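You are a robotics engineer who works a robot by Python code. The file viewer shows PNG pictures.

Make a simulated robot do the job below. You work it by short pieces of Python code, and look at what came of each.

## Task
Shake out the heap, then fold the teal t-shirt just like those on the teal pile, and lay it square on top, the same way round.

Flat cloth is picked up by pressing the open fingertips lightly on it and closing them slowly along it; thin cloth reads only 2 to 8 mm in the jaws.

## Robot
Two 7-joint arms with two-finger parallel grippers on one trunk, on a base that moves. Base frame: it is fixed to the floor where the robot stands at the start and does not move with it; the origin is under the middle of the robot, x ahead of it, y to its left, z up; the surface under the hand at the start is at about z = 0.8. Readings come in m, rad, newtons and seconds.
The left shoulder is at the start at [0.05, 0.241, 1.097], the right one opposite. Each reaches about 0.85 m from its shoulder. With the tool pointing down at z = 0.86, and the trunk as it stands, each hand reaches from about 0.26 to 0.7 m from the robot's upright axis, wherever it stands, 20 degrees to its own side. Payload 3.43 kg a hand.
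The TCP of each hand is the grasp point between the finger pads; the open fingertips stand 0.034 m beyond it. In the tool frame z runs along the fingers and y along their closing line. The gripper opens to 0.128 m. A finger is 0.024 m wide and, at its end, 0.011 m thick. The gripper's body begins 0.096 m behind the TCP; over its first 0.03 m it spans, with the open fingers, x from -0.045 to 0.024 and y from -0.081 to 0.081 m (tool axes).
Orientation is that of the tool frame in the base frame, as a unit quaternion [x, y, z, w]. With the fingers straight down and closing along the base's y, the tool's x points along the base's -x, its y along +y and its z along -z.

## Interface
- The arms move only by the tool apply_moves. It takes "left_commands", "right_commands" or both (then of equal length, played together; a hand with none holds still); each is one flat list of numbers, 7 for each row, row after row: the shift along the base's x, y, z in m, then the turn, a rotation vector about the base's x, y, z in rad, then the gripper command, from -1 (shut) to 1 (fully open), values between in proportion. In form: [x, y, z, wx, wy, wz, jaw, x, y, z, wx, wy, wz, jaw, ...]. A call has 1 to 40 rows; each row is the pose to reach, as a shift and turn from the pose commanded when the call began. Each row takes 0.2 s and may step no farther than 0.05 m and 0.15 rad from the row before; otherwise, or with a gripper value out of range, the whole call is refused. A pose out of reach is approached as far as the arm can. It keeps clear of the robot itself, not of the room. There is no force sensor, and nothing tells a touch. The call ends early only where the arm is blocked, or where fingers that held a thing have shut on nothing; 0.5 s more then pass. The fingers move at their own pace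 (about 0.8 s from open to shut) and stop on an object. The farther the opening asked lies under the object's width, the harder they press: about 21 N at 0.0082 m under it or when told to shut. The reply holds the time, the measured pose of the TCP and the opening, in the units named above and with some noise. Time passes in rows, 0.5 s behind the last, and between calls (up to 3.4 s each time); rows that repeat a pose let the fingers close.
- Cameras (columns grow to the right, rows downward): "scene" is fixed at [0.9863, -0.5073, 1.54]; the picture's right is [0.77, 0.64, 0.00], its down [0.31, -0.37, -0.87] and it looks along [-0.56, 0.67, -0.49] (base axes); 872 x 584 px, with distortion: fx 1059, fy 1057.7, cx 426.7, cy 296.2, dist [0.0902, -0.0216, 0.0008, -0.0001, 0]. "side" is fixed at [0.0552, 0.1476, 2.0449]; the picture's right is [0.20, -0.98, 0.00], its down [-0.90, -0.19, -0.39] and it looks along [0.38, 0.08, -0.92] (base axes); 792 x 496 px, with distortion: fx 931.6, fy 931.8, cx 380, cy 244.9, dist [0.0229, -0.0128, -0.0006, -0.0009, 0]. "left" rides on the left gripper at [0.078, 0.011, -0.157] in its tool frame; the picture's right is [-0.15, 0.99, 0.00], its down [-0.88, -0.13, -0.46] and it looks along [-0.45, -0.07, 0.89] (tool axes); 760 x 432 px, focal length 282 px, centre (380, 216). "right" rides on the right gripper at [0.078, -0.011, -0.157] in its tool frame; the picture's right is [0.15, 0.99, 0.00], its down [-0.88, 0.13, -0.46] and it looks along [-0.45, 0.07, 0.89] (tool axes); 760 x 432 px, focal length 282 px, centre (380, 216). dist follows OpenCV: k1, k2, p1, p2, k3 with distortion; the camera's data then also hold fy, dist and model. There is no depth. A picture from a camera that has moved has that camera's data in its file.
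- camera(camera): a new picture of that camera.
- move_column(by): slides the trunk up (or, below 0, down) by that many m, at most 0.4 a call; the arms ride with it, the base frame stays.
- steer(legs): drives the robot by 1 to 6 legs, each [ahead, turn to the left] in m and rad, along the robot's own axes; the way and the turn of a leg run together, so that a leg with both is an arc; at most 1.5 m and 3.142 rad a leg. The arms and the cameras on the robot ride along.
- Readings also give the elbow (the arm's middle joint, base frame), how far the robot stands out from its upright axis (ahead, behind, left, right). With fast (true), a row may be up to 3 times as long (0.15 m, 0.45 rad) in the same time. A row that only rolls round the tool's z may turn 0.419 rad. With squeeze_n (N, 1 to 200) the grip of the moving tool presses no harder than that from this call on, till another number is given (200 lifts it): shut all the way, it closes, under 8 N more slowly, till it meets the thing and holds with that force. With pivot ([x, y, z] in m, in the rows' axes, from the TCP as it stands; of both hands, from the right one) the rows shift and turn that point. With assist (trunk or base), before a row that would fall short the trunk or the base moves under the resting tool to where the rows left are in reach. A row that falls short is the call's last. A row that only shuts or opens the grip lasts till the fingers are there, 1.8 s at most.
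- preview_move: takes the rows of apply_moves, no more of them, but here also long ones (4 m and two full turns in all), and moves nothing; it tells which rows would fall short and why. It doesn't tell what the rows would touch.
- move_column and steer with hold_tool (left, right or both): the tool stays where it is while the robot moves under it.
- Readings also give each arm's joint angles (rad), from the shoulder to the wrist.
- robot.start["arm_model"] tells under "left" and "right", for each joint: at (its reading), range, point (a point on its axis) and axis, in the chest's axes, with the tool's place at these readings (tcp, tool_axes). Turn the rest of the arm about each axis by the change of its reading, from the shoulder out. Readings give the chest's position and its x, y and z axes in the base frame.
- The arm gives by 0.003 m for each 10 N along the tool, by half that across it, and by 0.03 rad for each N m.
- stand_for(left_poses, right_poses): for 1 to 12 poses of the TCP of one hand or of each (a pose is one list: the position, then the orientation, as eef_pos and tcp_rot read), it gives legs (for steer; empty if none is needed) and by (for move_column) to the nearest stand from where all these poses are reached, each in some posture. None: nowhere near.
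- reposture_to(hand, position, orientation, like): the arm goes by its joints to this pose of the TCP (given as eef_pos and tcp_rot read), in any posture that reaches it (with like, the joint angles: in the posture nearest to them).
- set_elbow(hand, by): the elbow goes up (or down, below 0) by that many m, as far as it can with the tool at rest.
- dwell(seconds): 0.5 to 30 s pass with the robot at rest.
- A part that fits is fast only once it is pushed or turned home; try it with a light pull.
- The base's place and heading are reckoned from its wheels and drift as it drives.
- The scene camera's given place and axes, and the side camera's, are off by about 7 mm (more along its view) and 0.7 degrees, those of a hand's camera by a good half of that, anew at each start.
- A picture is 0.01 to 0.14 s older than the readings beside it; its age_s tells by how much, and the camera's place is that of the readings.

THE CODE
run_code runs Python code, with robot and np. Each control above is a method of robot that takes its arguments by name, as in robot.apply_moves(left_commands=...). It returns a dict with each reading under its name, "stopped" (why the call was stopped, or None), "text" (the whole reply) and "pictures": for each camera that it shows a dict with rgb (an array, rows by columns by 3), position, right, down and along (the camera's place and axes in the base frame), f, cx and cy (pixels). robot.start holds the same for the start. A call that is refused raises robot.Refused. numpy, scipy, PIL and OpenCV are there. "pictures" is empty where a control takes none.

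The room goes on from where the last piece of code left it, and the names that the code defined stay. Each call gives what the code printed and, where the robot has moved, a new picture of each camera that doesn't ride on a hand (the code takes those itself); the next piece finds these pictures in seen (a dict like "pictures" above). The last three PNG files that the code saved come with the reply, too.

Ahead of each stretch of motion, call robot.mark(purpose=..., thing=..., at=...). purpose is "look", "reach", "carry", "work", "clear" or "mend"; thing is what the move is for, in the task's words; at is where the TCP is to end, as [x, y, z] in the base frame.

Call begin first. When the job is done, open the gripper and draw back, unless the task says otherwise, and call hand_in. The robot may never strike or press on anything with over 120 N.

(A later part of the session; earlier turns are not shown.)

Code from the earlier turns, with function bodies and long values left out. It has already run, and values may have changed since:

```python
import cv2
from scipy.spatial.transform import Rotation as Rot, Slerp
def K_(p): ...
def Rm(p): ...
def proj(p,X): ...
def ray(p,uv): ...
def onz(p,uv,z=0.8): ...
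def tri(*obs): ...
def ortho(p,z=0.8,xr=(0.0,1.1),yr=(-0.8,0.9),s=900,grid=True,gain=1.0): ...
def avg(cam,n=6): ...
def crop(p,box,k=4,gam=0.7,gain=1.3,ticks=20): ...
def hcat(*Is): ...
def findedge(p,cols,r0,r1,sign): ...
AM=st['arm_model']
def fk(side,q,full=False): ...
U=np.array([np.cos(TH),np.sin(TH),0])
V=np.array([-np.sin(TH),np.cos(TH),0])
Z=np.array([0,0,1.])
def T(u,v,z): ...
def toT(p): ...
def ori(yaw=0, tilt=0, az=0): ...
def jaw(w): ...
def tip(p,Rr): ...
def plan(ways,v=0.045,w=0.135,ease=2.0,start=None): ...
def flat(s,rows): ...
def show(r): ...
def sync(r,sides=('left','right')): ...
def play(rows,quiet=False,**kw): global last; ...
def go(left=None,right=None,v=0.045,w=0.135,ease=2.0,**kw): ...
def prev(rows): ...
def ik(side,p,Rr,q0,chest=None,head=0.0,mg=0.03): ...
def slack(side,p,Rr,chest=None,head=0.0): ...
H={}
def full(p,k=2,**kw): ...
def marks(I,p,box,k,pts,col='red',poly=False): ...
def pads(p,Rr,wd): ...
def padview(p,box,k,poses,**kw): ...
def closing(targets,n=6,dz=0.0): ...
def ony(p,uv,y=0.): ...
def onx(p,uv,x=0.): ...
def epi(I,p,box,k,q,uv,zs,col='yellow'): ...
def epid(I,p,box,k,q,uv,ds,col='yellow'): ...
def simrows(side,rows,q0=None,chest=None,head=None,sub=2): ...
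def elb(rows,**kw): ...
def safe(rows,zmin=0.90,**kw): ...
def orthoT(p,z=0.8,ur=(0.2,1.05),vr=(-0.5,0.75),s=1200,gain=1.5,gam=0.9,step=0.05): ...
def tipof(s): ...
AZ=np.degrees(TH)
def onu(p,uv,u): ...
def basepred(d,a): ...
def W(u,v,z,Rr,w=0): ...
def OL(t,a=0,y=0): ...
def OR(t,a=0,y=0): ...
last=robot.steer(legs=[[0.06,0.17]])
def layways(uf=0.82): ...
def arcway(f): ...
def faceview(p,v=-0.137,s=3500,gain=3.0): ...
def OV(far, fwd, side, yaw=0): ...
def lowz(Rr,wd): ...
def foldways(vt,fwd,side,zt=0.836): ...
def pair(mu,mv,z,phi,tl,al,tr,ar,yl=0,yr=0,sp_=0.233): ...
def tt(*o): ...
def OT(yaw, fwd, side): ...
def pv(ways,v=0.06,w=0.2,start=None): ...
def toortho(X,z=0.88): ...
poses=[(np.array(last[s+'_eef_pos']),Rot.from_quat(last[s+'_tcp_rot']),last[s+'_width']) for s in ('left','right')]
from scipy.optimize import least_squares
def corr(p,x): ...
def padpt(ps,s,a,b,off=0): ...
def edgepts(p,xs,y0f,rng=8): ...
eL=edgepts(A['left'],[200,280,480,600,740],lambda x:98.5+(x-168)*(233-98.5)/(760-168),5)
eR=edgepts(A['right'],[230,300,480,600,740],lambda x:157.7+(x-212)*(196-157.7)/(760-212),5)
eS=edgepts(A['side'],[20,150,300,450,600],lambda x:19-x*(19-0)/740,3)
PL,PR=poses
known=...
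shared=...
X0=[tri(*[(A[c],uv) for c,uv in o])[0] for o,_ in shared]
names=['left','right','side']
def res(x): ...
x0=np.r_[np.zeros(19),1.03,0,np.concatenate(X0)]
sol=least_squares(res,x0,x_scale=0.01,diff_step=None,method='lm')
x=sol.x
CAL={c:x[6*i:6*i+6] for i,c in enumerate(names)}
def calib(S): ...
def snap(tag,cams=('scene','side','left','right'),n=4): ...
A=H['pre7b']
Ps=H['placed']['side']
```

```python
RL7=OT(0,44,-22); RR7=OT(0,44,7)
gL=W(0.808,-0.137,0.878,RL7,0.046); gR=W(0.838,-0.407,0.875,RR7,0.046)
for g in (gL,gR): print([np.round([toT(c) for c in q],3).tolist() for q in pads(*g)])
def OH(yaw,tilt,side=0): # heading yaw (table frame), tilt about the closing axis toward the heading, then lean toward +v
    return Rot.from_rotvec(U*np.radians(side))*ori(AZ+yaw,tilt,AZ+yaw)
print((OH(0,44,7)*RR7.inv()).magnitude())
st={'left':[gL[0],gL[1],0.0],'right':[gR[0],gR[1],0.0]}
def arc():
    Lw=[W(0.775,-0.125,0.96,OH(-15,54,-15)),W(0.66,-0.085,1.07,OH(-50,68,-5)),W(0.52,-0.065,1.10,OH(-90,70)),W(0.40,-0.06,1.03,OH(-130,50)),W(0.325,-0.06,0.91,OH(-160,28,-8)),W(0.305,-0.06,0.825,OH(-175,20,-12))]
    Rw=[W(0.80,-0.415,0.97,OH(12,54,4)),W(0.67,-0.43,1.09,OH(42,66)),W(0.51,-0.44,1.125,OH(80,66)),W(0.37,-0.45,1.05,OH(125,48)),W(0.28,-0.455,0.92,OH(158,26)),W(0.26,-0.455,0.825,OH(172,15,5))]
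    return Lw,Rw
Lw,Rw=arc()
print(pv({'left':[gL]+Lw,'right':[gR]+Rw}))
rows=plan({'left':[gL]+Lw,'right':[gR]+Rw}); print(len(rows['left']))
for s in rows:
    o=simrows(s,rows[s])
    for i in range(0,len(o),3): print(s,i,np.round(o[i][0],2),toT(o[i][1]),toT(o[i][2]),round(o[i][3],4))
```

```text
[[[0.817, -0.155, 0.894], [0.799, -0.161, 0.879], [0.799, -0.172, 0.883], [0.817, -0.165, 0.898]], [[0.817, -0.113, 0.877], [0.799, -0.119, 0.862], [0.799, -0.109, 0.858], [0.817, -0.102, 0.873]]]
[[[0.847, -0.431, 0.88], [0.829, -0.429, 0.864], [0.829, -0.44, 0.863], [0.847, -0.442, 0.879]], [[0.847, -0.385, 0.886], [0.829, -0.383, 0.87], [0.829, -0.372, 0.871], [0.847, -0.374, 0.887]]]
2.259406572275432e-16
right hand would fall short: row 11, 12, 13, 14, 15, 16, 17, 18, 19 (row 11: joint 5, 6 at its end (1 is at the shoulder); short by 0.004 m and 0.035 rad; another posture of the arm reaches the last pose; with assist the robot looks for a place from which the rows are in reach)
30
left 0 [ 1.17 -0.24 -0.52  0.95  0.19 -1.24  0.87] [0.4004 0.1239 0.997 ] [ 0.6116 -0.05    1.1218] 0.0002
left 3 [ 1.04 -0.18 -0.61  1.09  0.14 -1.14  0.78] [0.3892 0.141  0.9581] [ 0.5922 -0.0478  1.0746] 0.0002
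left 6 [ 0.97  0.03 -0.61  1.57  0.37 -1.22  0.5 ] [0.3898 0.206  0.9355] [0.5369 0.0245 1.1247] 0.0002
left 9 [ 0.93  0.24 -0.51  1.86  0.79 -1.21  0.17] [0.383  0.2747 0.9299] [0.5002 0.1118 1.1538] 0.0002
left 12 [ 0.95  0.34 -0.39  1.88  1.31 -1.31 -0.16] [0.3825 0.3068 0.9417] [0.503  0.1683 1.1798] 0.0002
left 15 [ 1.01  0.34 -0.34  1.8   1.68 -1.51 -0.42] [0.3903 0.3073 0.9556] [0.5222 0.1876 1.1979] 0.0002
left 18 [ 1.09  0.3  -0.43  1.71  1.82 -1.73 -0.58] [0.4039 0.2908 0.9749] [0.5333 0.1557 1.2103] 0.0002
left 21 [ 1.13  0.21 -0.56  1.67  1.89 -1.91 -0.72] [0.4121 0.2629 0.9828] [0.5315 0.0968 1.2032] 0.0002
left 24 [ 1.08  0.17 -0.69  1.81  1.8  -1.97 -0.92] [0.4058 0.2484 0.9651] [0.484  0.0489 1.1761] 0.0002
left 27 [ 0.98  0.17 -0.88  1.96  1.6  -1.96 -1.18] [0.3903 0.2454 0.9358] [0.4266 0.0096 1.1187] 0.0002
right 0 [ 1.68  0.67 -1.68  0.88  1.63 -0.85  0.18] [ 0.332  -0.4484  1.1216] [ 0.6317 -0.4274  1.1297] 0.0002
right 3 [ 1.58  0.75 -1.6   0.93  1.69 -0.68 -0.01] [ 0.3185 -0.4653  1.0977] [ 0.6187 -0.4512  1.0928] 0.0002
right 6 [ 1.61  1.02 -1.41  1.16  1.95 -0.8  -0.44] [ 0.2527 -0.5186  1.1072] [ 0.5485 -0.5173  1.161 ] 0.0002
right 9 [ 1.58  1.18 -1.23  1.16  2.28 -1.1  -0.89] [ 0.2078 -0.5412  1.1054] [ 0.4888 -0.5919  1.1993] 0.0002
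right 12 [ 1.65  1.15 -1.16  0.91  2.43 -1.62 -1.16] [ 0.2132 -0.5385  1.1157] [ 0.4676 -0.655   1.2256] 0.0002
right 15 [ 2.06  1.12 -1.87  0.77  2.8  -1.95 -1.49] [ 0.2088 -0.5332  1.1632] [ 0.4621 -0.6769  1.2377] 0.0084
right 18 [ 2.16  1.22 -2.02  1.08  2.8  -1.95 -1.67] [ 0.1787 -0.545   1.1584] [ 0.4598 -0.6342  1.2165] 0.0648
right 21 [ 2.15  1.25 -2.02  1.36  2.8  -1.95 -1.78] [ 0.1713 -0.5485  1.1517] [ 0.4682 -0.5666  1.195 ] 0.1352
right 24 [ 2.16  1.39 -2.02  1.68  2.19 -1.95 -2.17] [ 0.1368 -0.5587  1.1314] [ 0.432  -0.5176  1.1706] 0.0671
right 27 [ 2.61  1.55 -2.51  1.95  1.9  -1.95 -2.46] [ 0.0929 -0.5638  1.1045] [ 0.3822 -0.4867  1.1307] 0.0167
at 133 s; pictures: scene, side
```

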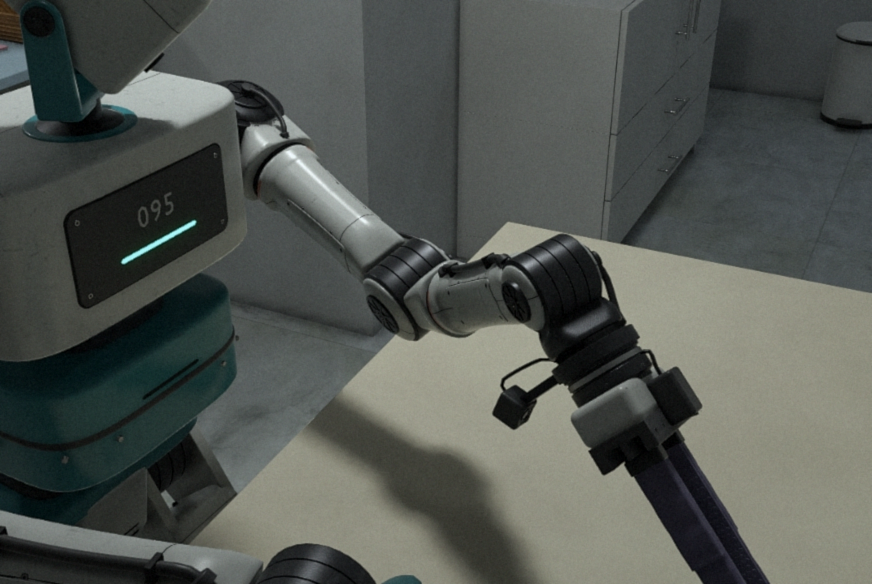

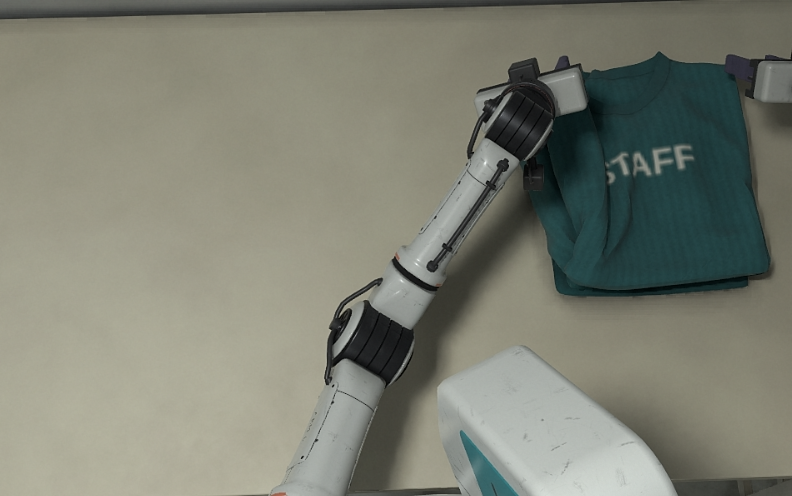

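```python
def arc():
    Lw=[W(0.775,-0.125,0.96,OH(-15,54,-15)),W(0.66,-0.085,1.07,OH(-50,66,-5)),W(0.52,-0.065,1.10,OH(-85,66)),W(0.40,-0.06,1.03,OH(-130,46)),W(0.325,-0.06,0.91,OH(-160,25,-8)),W(0.305,-0.06,0.825,OH(-175,18,-12))]
    Rw=[W(0.80,-0.415,0.97,OH(12,54,4)),W(0.67,-0.43,1.09,OH(42,64)),W(0.51,-0.44,1.125,OT(80,18,55)),W(0.37,-0.45,1.05,OT(125,0,38)),W(0.28,-0.455,0.92,OT(158,-8,14)),W(0.26,-0.455,0.825,OT(175,-10,4))]
    return Lw,Rw
Lw,Rw=arc()
print(pv({'left':[gL]+Lw,'right':[gR]+Rw}))
rows=plan({'left':[gL]+Lw,'right':[gR]+Rw}); print(len(rows['left']))
for s in rows:
    o=simrows(s,rows[s])
    for i in list(range(0,len(o),3))+[len(o)-1]: print(s,i,np.round(o[i][0],2),toT(o[i][1]),toT(o[i][2]),round(o[i][3],4))
print(AM['right']['range'],AM['left']['range'])
```

```text
right hand would fall short: row 16, 17, 18, 19, 20 (row 16: joint 1, 3, 6 at its end (1 is at the shoulder); short by 0.02 m and 0.105 rad; another posture of the arm reaches the last pose; with assist the robot looks for a place from which the rows are in reach)
30
left 0 [ 1.17 -0.24 -0.52  0.95  0.19 -1.24  0.87] [0.4004 0.1239 0.997 ] [ 0.6116 -0.0501  1.1217] 0.0002
left 3 [ 1.04 -0.18 -0.61  1.09  0.14 -1.14  0.78] [0.3892 0.1413 0.9579] [ 0.5919 -0.0476  1.0749] 0.0002
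left 6 [ 0.98  0.03 -0.6   1.56  0.38 -1.24  0.49] [0.3912 0.2058 0.9379] [0.5383 0.0252 1.1281] 0.0002
left 9 [ 0.95  0.23 -0.5   1.85  0.81 -1.26  0.15] [0.3871 0.2719 0.9356] [0.5019 0.1118 1.1628] 0.0002
left 12 [ 0.99  0.33 -0.38  1.91  1.31 -1.41 -0.11] [0.3889 0.3023 0.9504] [0.492  0.1664 1.198 ] 0.0002
left 15 [ 1.06  0.33 -0.36  1.84  1.63 -1.6  -0.34] [0.398  0.3016 0.9679] [0.5046 0.1773 1.22  ] 0.0002
left 18 [ 1.13  0.27 -0.44  1.73  1.78 -1.79 -0.53] [0.4097 0.2816 0.984 ] [0.5212 0.1426 1.2262] 0.0002
left 21 [ 1.16  0.18 -0.56  1.68  1.85 -1.96 -0.7 ] [0.416  0.2532 0.9905] [0.5218 0.0857 1.2166] 0.0002
left 24 [ 1.11  0.16 -0.71  1.83  1.78 -1.98 -0.9 ] [0.4096 0.2459 0.973 ] [0.4715 0.0414 1.1846] 0.0002
left 27 [ 1.    0.17 -0.9   1.99  1.58 -1.95 -1.16] [0.3931 0.2453 0.9405] [0.4149 0.0072 1.123 ] 0.0002
left 29 [ 0.91  0.21 -1.03  2.06  1.42 -1.89 -1.35] [0.3773 0.2567 0.9177] [3.8820e-01 6.0000e-04 1.0748e+00] 0.0002
right 0 [ 1.68  0.67 -1.68  0.88  1.63 -0.85  0.18] [ 0.332  -0.4483  1.1215] [ 0.6318 -0.4274  1.1296] 0.0002
right 3 [ 1.58  0.75 -1.6   0.93  1.69 -0.68 -0.01] [ 0.3181 -0.4658  1.0979] [ 0.6183 -0.4515  1.0932] 0.0002
right 6 [ 1.62  1.01 -1.41  1.15  1.95 -0.82 -0.44] [ 0.2544 -0.5175  1.1086] [ 0.5498 -0.5178  1.1642] 0.0002
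right 9 [ 1.61  1.16 -1.24  1.14  2.26 -1.14 -0.88] [ 0.2111 -0.5397  1.1095] [ 0.4904 -0.5914  1.208 ] 0.0002
right 12 [ 1.72  1.23 -1.19  1.08  2.33 -1.59 -1.05] [ 0.1892 -0.5471  1.1218] [ 0.4431 -0.636   1.2559] 0.0002
right 15 [ 1.77  1.27 -1.16  1.08  2.35 -1.9  -1.26] [ 0.1758 -0.5509  1.126 ] [ 0.4147 -0.6513  1.2782] 0.0002
right 18 [ 2.08  1.37 -1.59  1.22  2.39 -1.98 -1.65] [ 0.141  -0.5574  1.1362] [ 0.3937 -0.641   1.276 ] 0.0003
right 21 [ 2.84  1.45 -2.43  1.45  2.35 -1.98 -2.03] [ 0.099  -0.5609  1.1395] [ 0.3687 -0.6131  1.2617] 0.0003
right 24 [ 2.84  1.56 -2.46  1.74  2.11 -1.98 -2.25] [ 0.0888 -0.5638  1.1063] [ 0.3678 -0.5502  1.2175] 0.0307
right 27 [ 1.56  1.79 -1.38  2.1   1.88 -1.83 -2.59] [ 0.0217 -0.556   1.1012] [ 0.3135 -0.5025  1.15  ] 0.0002
right 29 [ 1.47  1.81 -1.51  2.22  1.69 -1.67 -2.72] [ 0.0178 -0.555   1.1032] [ 0.3069 -0.4737  1.0904] 0.0002
[[-1.15192, 2.96706], [-0.40143, 2.56563], [-2.56563, 2.56563], [0.03491, 2.51327], [-2.86234, 2.86234], [-2.00713, 2.00713], [-3.00197, 3.00197]] [[-1.15192, 2.96706], [-0.40143, 2.56563], [-2.56563, 2.56563], [0.03491, 2.51327], [-2.86234, 2.86234], [-2.00713, 2.00713], [-3.00197, 3.00197]]
at 133 s; pictures: scene, side
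```

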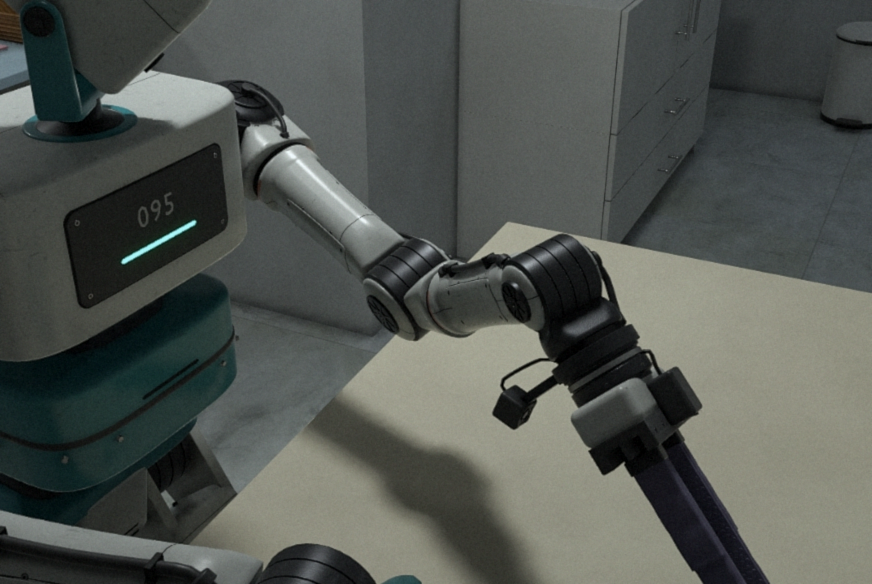

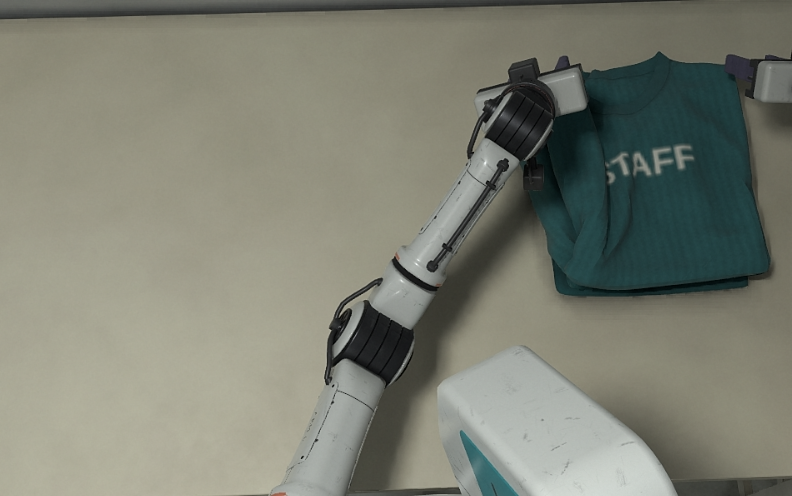

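```python
def arc():
    Lw=[W(0.775,-0.125,0.96,OH(-15,54,-15)),W(0.66,-0.085,1.07,OH(-50,66,-5)),W(0.52,-0.065,1.10,OH(-85,66)),W(0.40,-0.06,1.03,OH(-130,46)),W(0.325,-0.06,0.91,OH(-160,25,-8)),W(0.305,-0.06,0.825,OH(-175,18,-12))]
    Rw=[W(0.80,-0.415,0.97,OH(12,54,4)),W(0.67,-0.43,1.09,OH(42,64)),W(0.51,-0.44,1.12,OT(80,28,55)),W(0.38,-0.45,1.03,OT(125,16,36)),W(0.285,-0.455,0.91,OT(158,0,14)),W(0.26,-0.455,0.825,OT(175,-10,4))]
    return Lw,Rw
Lw,Rw=arc()
t=pv({'left':[gL]+Lw,'right':[gR]+Rw}); print(t)
if 'every row is in reach' in t:
    robot.mark(purpose='mend',thing='teal t-shirt',at=list(map(float,gL[0])))
    r=robot.set_elbow(hand='left',by=0.08); last=r; show(r)
    aL=W(0.806,-0.134,0.912,RL7,0.046); aR=W(0.835,-0.408,0.905,RR7,0.046)
    rows=plan({'left':[aL],'right':[aR]},v=0.03)
    if safe(rows):
        play(rows); A=snap('pre7c')
        padview(A['left'],(200,0,560,230),4,[gL],gain=1.8).save('a.png'); padview(A['right'],(240,0,560,230),4,[gR],gain=1.5).save('b.png')
```

```text
every row is in reach
t=134.1 stopped=None
 left: [0.7767, 0.0728, 0.9876] T[ 0.7716 -0.1148  0.9876] err [0.0002 0.0003 0.0003] 0.003 w=0.0448 q=[1.501, 0.016, -1.257, 0.988, 0.826, -1.093, 1.251]
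 right: [0.8578, -0.2132, 0.9751] T[ 0.782  -0.4119  0.9751] err [-0.0003  0.0002 -0.0001] 0.005 w=0.0441 q=[1.717, 0.698, -1.681, 0.927, 1.623, -0.894, 0.197]
 chest [0.0591, 0.0051, 1.097] base [0.0563, 0.0037, 0.171]
left elbow zmin 1.062 wrist zmin 1.092 elbow end [0.376 0.268 1.062] err 0.0002 q [ 1.44 -0.06 -1.3   0.86  0.79 -1.    1.23]
right elbow zmin 1.102 wrist zmin 1.098 elbow end [ 0.439 -0.335  1.102] err 0.0002 q [ 1.6   0.6  -1.64  0.73  1.69 -0.78  0.08]
3 rows: every row is in reach
t=135.4 stopped=None
 left: [0.7894, 0.0658, 0.9349] T[ 0.7823 -0.1247  0.9349] err [-0.0002  0.0001  0.0002] 0.003 w=0.0448 q=[1.452, -0.052, -1.328, 0.86, 0.801, -0.995, 1.239]
 right: [0.886, -0.2055, 0.929] T[ 0.8113 -0.4112  0.929 ] err [-0.0001 -0.0002 -0.0003] 0.006 w=0.0471 q=[1.592, 0.595, -1.621, 0.724, 1.681, -0.791, 0.073]
 chest [0.0592, 0.0051, 1.0965] base [0.0563, 0.0037, 0.171]
at 135 s; pictures: scene, side, a.png, b.png
```

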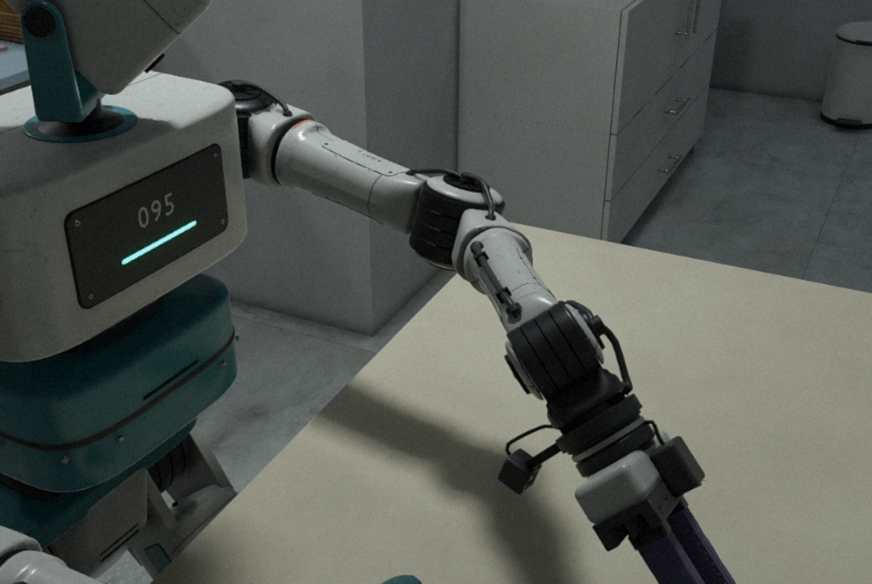

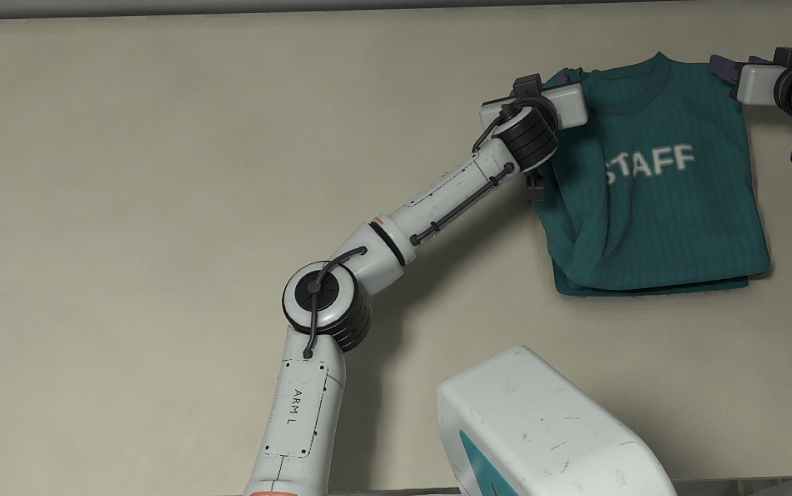

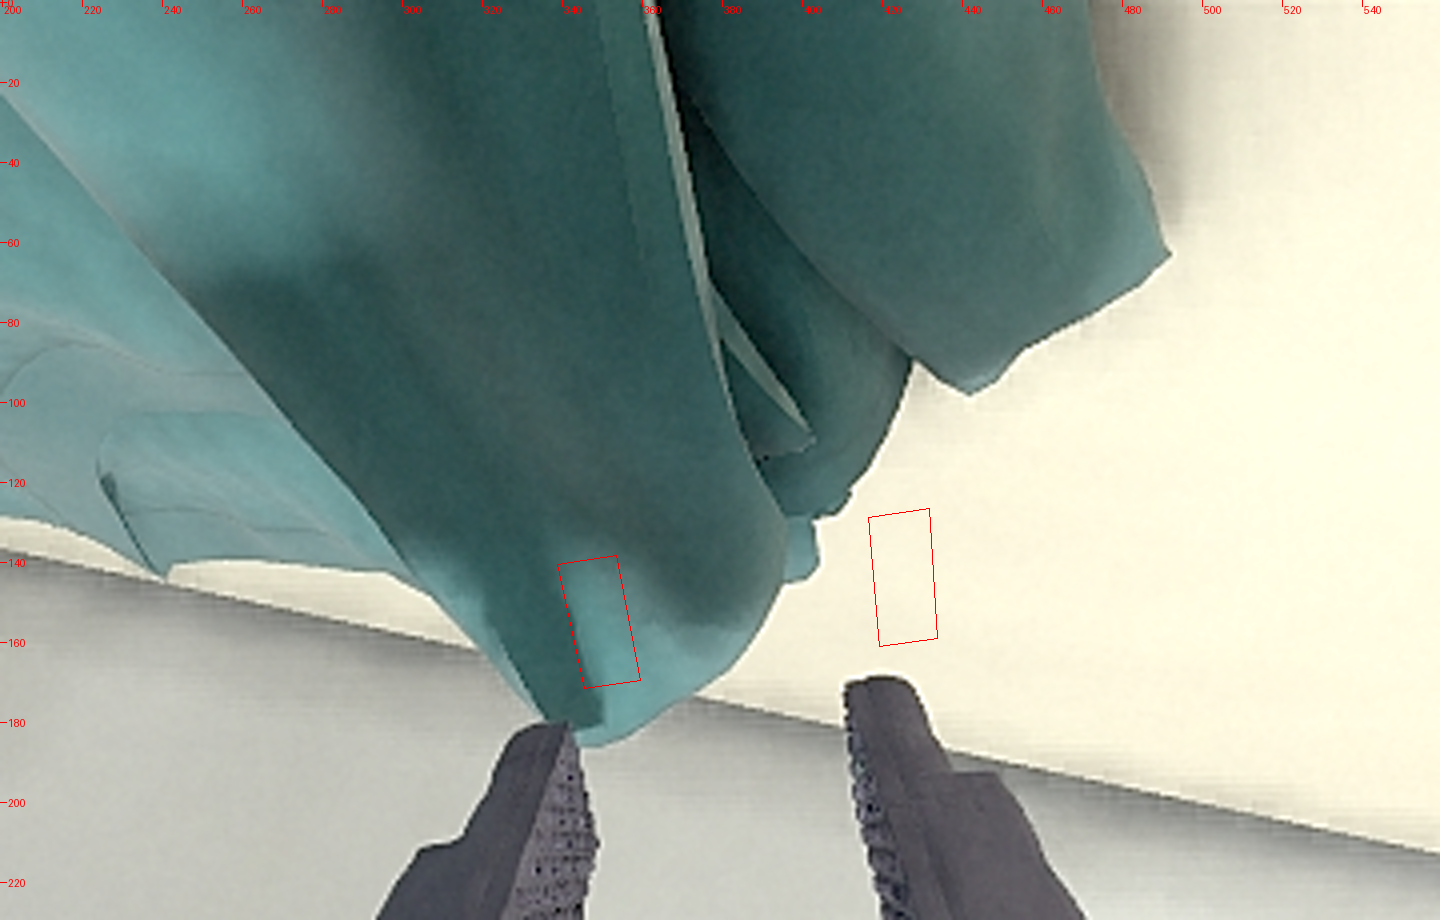

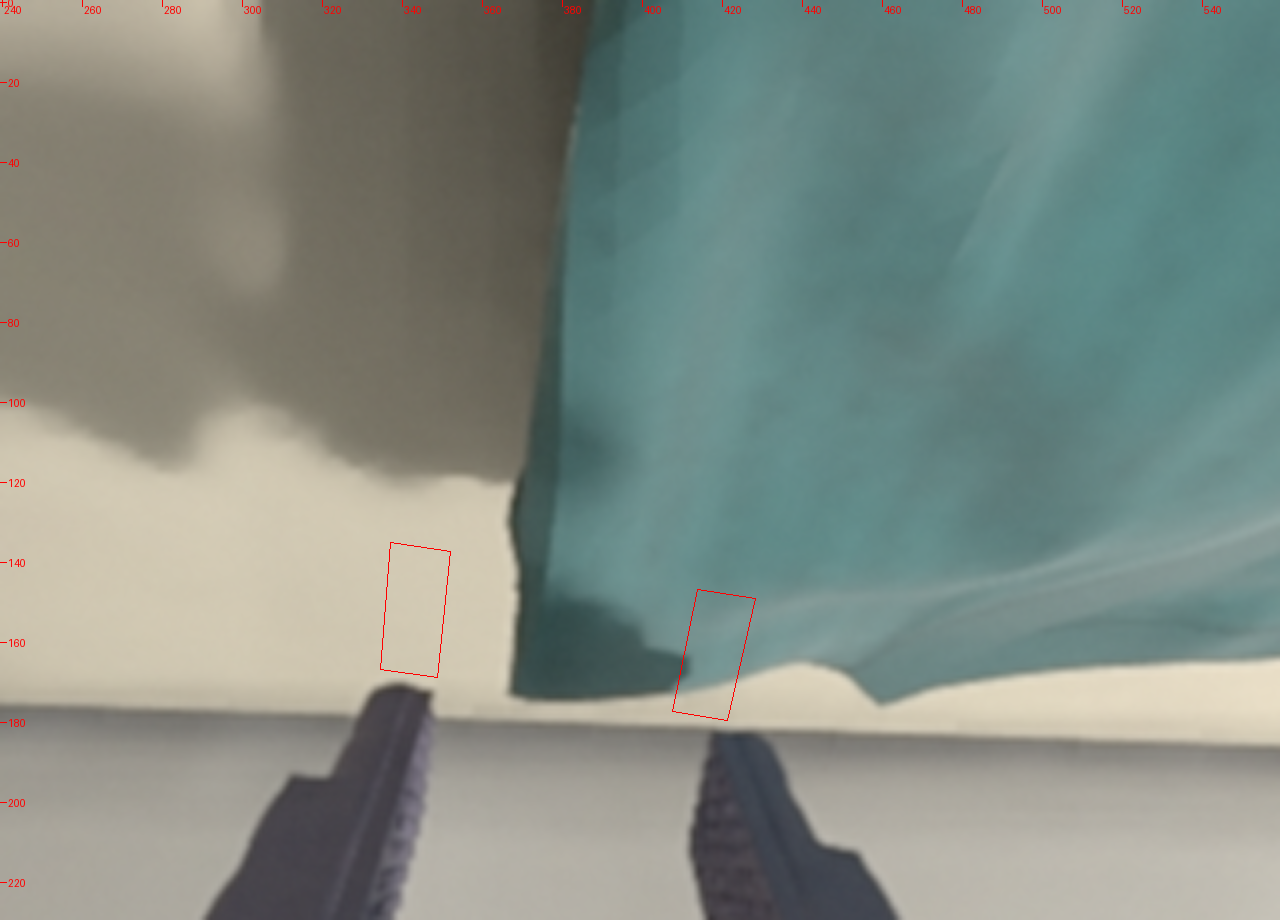

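```python
def enh(p,box,k,sig=12,g=4.0,ticks=20):
    a=np.asarray(p['rgb'],np.float32).mean(2); l=np.log(a+4); d=l-cv2.GaussianBlur(l,(0,0),sig)
    q=dict(p); q['rgb']=np.repeat(np.clip(128+255*g*d/2,0,255)[...,None],3,2); return crop(q,box,k,gam=1,gain=1,ticks=ticks)
hcat(enh(H['placed']['side'],(490,50,660,290),4,sig=4,g=6),crop(H['placed']['side'],(490,50,660,290),4,gain=2)).save('a.png')
crop(A['right'],(480,0,760,260),4,gain=1.8,gam=0.6).save('b.png')
hcat(*[full(H[k]['left'],1,gain=1.5) for k in ('pre4','pre3')]).save('c.png')
```

```text
at 135 s; pictures: a.png, b.png, c.png
```

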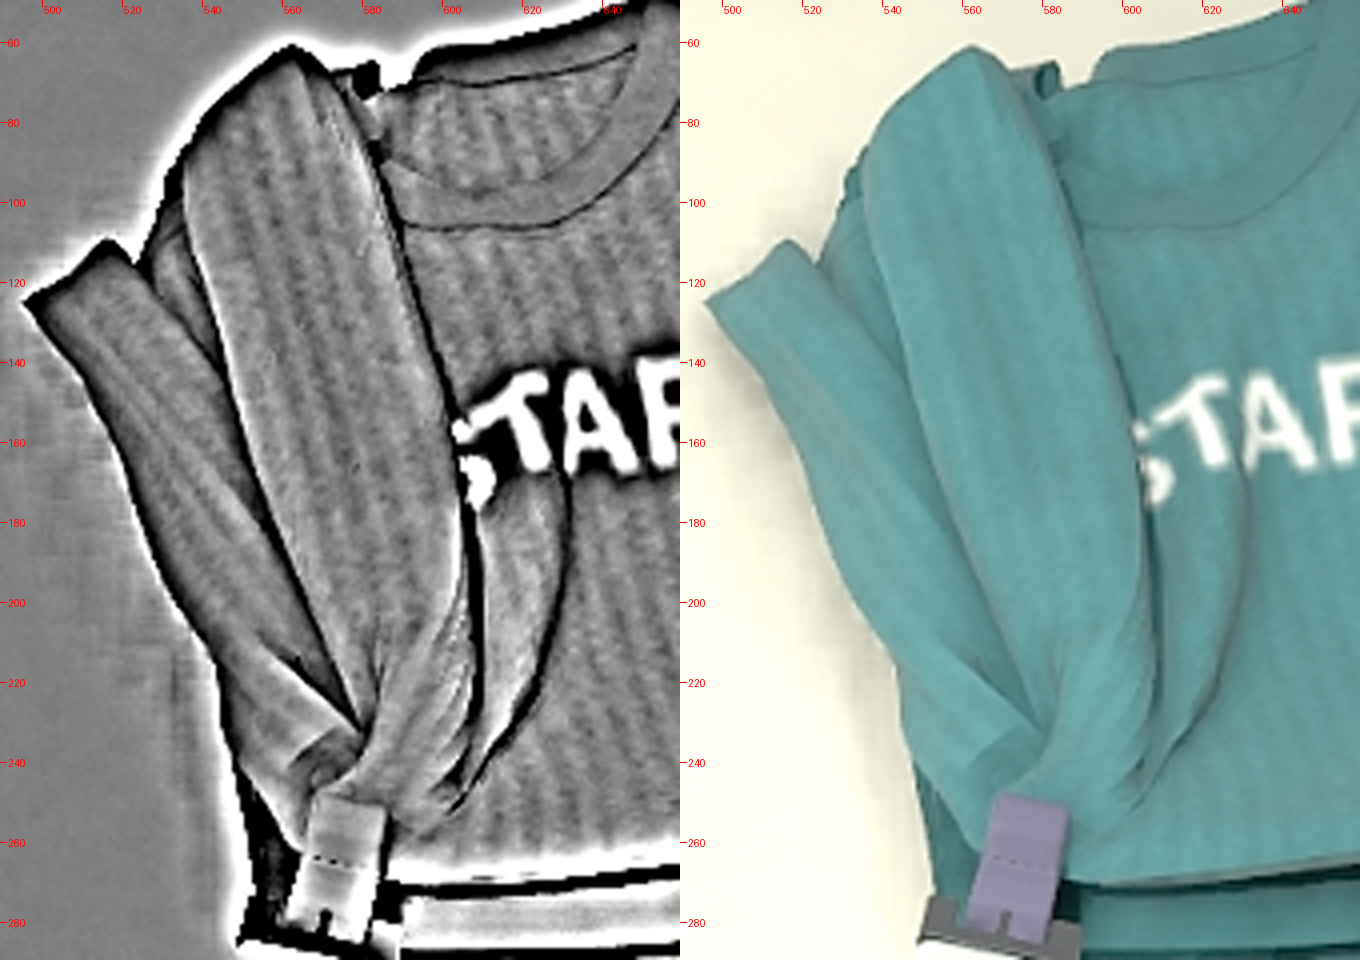

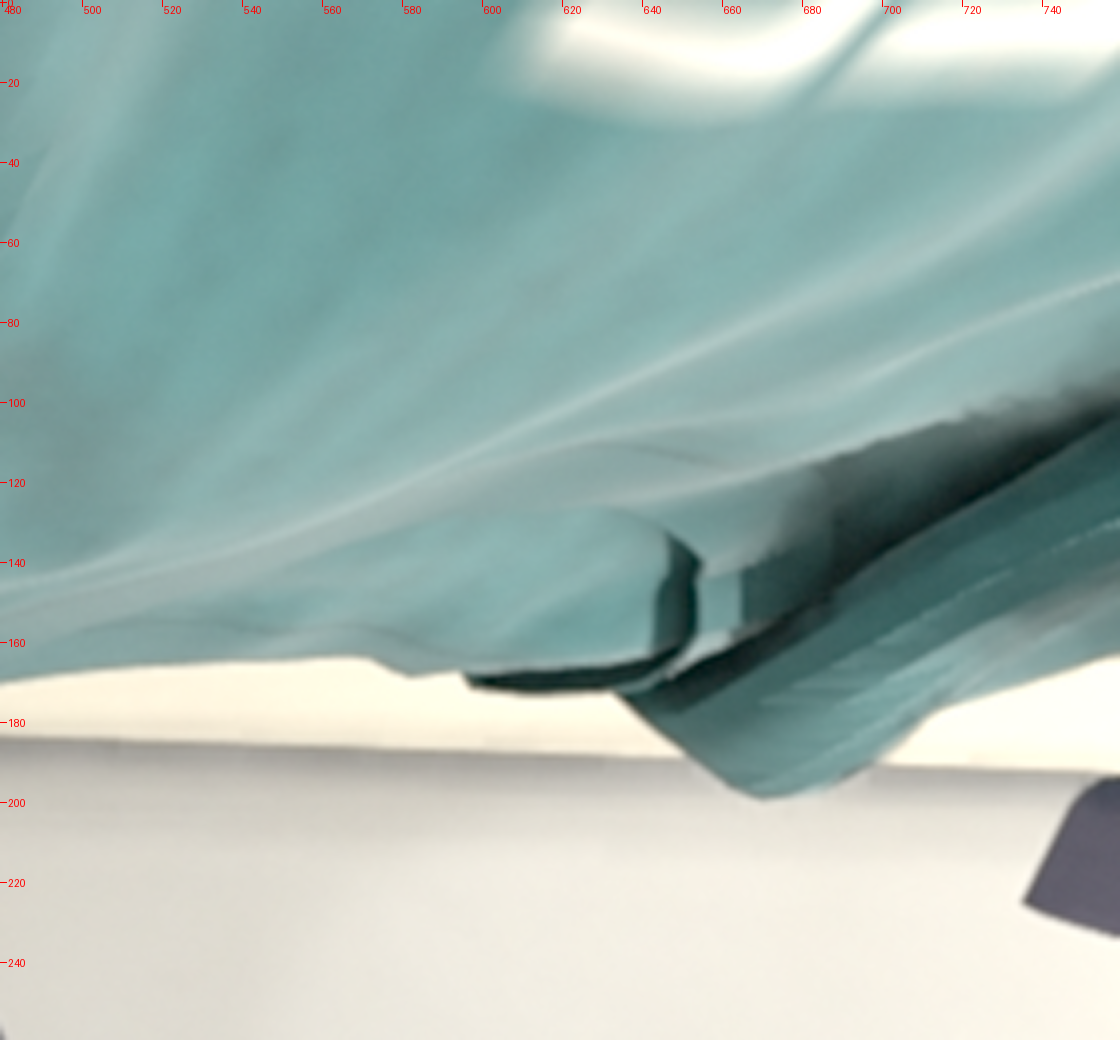

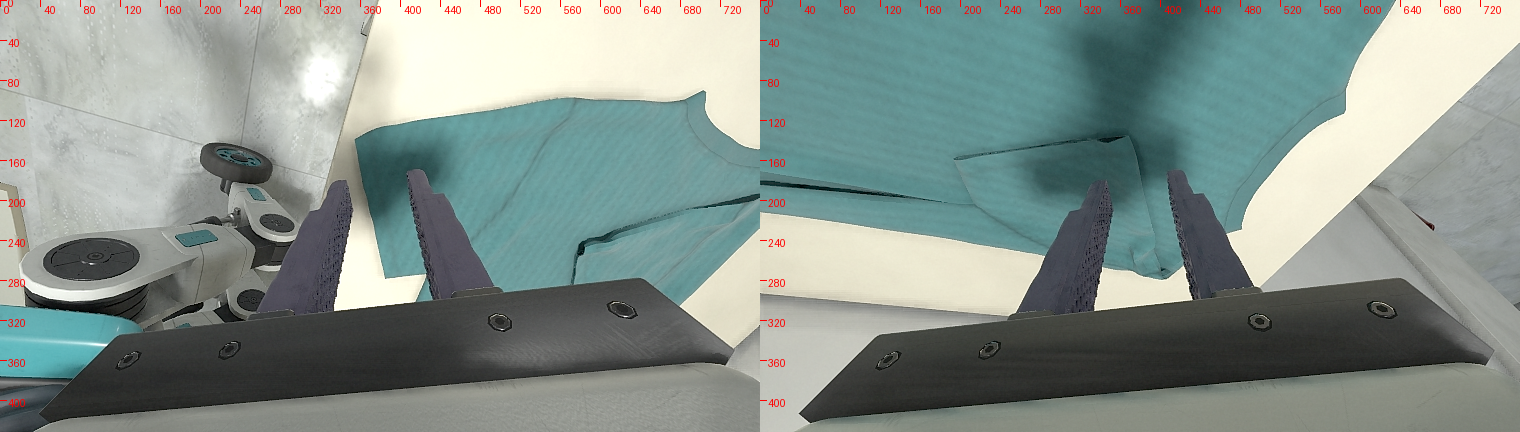

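```python
B=H['pre7b']
def t2(*o):
    X,e=tri(*[(H[k][c],uv) for k,c,uv in o]); return np.round(toT(X),4).tolist(),e
print('R corner',t2(('pre7b','right',(367.5,146.5)),('pre7c','right',(367,173))))
print('bump',t2(('pre7b','right',(368,107)),('pre7c','right',(366.5,128))))
print('R collar',t2(('pre7b','right',(448,157.5)),('pre7c','right',(460.5,175.5))))
print('flap',t2(('pre7b','left',(415,58)),('pre7c','left',(403,109))))
print('hem a',t2(('pre7b','left',(450,58)),('pre7c','left',(442,98))))
print('hem b',t2(('pre7b','left',(495,25)),('pre7c','left',(492,63))))
print('c1',t2(('pre7b','left',(413,101)),('pre7c','left',(403,143))))
print('c2',t2(('pre7b','left',(421,86)),('pre7c','left',(411,125))))
print('roll end',t2(('pre7b','left',(360,137)),('pre7c','left',(347,186))))
```

```text
R corner ([0.8448, -0.4173, 0.8844], [0.3, 0.4])
bump ([0.8145, -0.4196, 0.866], [0.4, 0.5])
R collar ([0.8852, -0.3251, 0.8626], [0.3, 0.4])
flap ([0.7696, -0.1261, 0.8699], [0.1, 0.1])
hem a ([0.8054, -0.1071, 0.8265], [0.2, 0.3])
hem b ([0.7865, -0.0782, 0.8069], [0.0, 0.0])
c1 ([0.8317, -0.1313, 0.8552], [0.1, 0.1])
c2 ([0.8335, -0.1292, 0.8352], [0.2, 0.2])
roll end ([0.8335, -0.1671, 0.9033], [0.7, 0.8])
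at 135 s; pictures: none, as the robot has not moved
```

```python
gL=W(0.814,-0.143,0.882,RL7,0.046); gR=W(0.834,-0.405,0.877,RR7,0.046)
rows=plan({'left':[gL],'right':[gR]},v=0.018,ease=1)
n0=len(rows['left'])
for s,g,d in (('left',gL,-0.004*V-0.002*Z),('right',gR,0.003*V-0.002*Z)):
    rows[s]+=[[g[0]+d*(i+1)/5,g[1],0.046*(1-(i+1)/5)] for i in range(5)]
if safe(rows):
    play(rows); A=snap('g7')
    crop(A['left'],(200,0,560,260),4,gain=1.8).save('a.png'); crop(A['right'],(240,0,560,260),4,gain=1.5).save('b.png')
```

```text
left elbow zmin 1.054 wrist zmin 1.060 elbow end [0.375 0.243 1.054] err 0.0003 q [ 1.41 -0.13 -1.34  0.71  0.79 -0.9   1.21]
right elbow zmin 1.088 wrist zmin 1.068 elbow end [ 0.439 -0.335  1.088] err 0.0002 q [ 1.54  0.6  -1.64  0.76  1.66 -0.73  0.11]
7 rows: every row is in reach
t=144.0 stopped=None
 left: [0.7995, 0.0553, 0.9029] T[ 0.7896 -0.1373  0.9029] err [-0.0009  0.0003  0.0002] 0.004 w=0.0038 q=[1.408, -0.131, -1.333, 0.716, 0.777, -0.908, 1.21]
 right: [0.8833, -0.1998, 0.9004] T[ 0.81   -0.405   0.9004] err [-0.0004 -0.0001  0.0011] 0.004 w=0.0049 q=[1.557, 0.602, -1.672, 0.756, 1.693, -0.712, 0.101]
 chest [0.0588, 0.0051, 1.0973] base [0.0563, 0.0037, 0.171]
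at 144 s; pictures: scene, side, a.png, b.png
```

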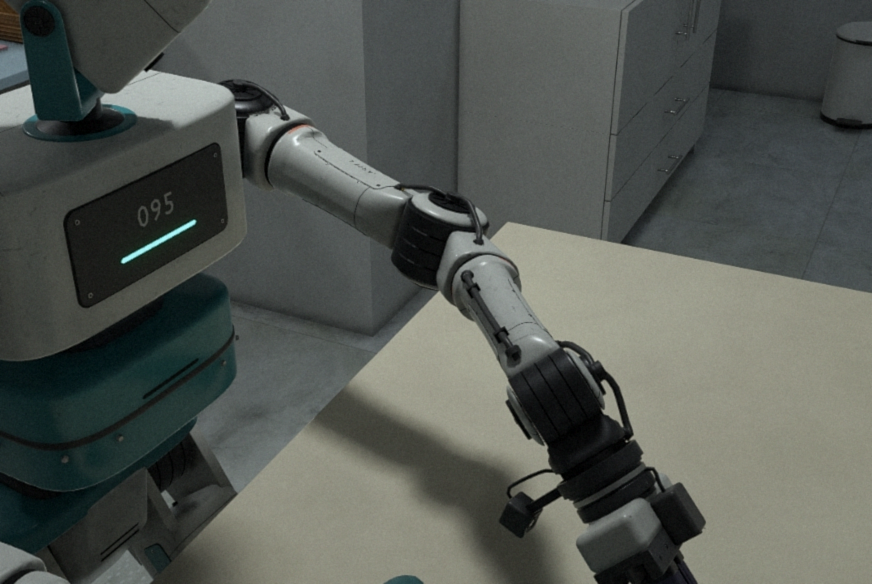

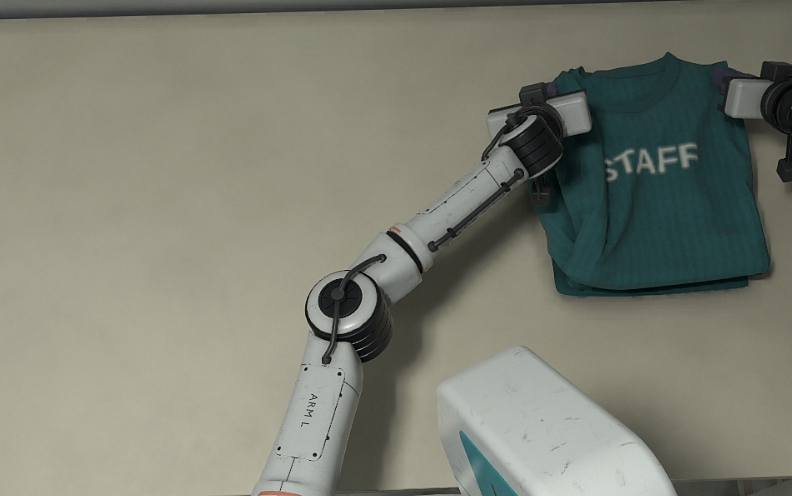

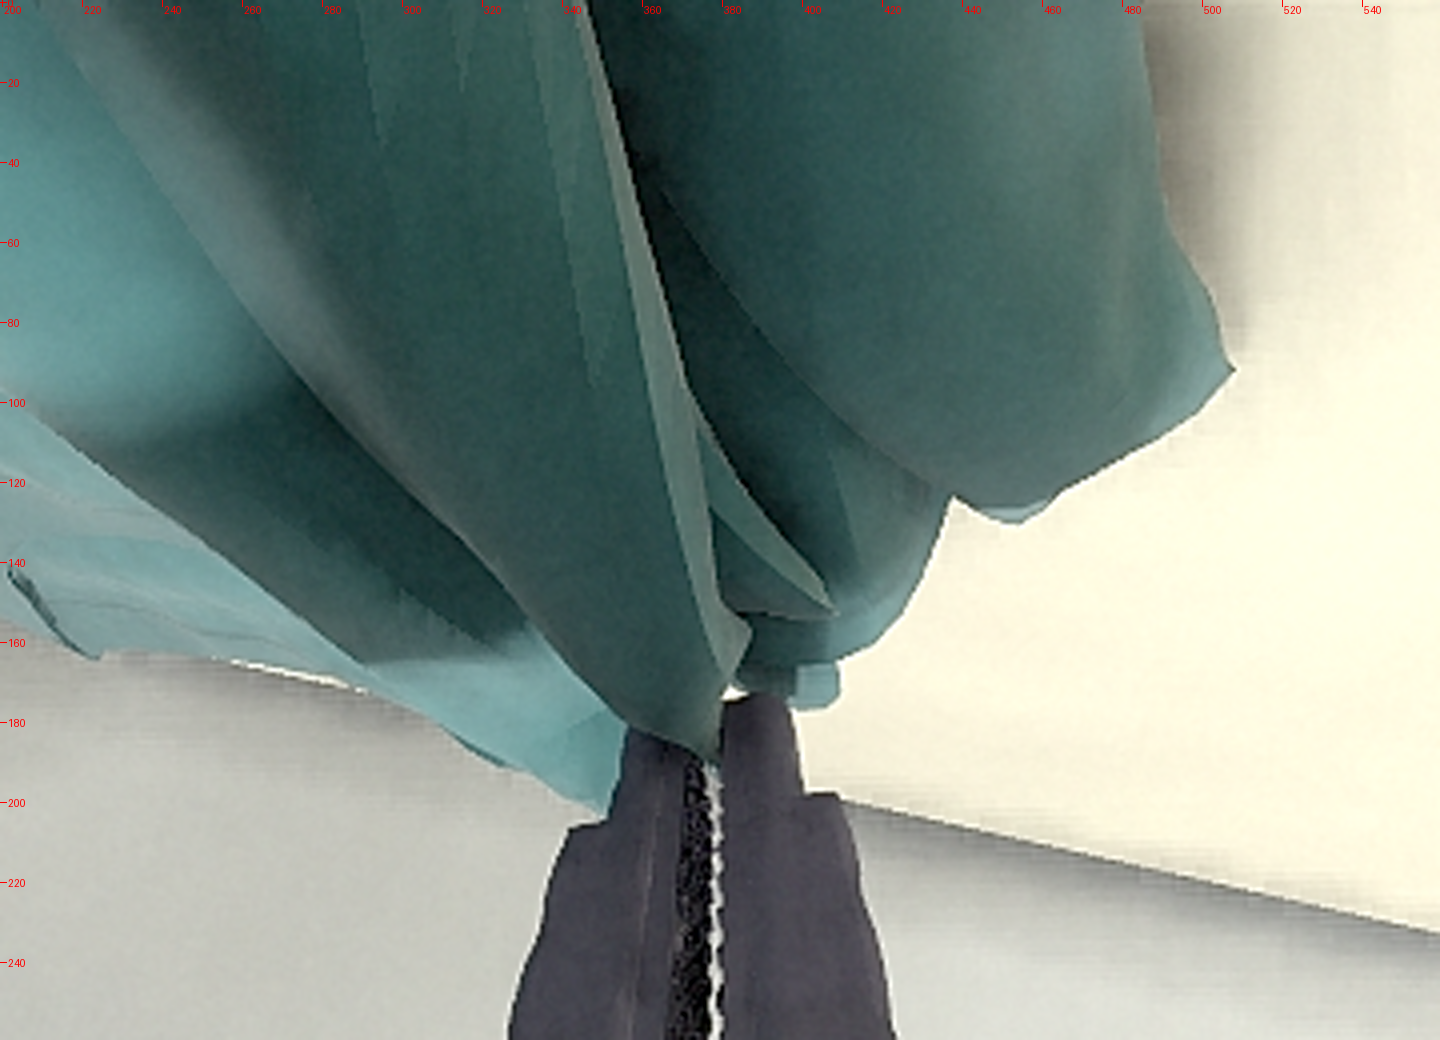

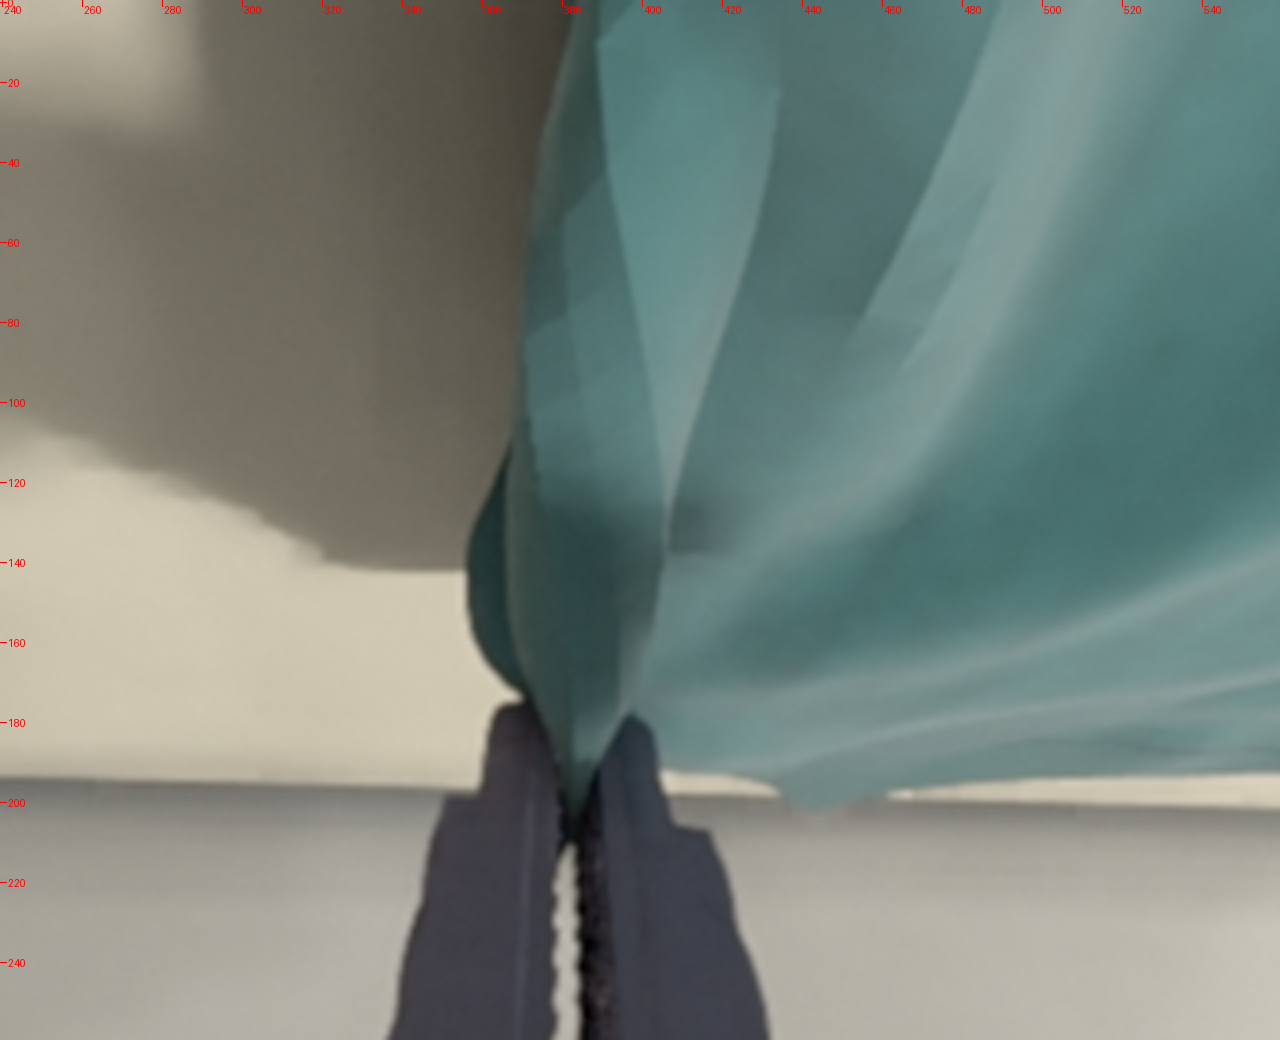

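```python
Lw,Rw=arc()
robot.mark(purpose='mend',thing='teal t-shirt',at=list(map(float,Lw[2][0])))
rows=plan({'left':Lw[:3],'right':Rw[:3]},v=0.04)
if safe(rows):
    play(rows); A=snap('open1')
    crop(A['side'],(400,0,792,400),3,gain=1.8).save('a.png'); full(A['left'],2,gain=1.5).save('b.png'); full(A['right'],2,gain=1.5).save('c.png')
```

```text
left elbow zmin 1.054 wrist zmin 1.069 elbow end [0.253 0.5   1.097] err 0.0003 q [ 1.53  0.82 -1.15  1.88  2.08 -0.86 -0.42]
right elbow zmin 1.097 wrist zmin 1.080 elbow end [ 0.26  -0.514  1.113] err 0.0002 q [ 1.71  1.43 -1.18  1.32  2.39 -1.55 -1.1 ]
13 rows: every row is in reach
t=147.1 stopped=None
 left: [0.5094, 0.084, 1.114] T[ 0.5147 -0.0401  1.114 ] err [-0.0011 -0.0065  0.0002] 0.017 w=0.0034 q=[1.532, 0.81, -1.157, 1.885, 2.08, -0.843, -0.422]
 right: [0.5882, -0.325, 1.1369] T[ 0.4935 -0.4561  1.1369] err [-0.0025  0.0081 -0.0003] 0.019 w=0.0049 q=[1.658, 1.431, -1.134, 1.34, 2.396, -1.539, -1.087]
 chest [0.0592, 0.0051, 1.0962] base [0.0563, 0.0037, 0.171]
at 148 s; pictures: scene, side, a.png, b.png, c.png
```

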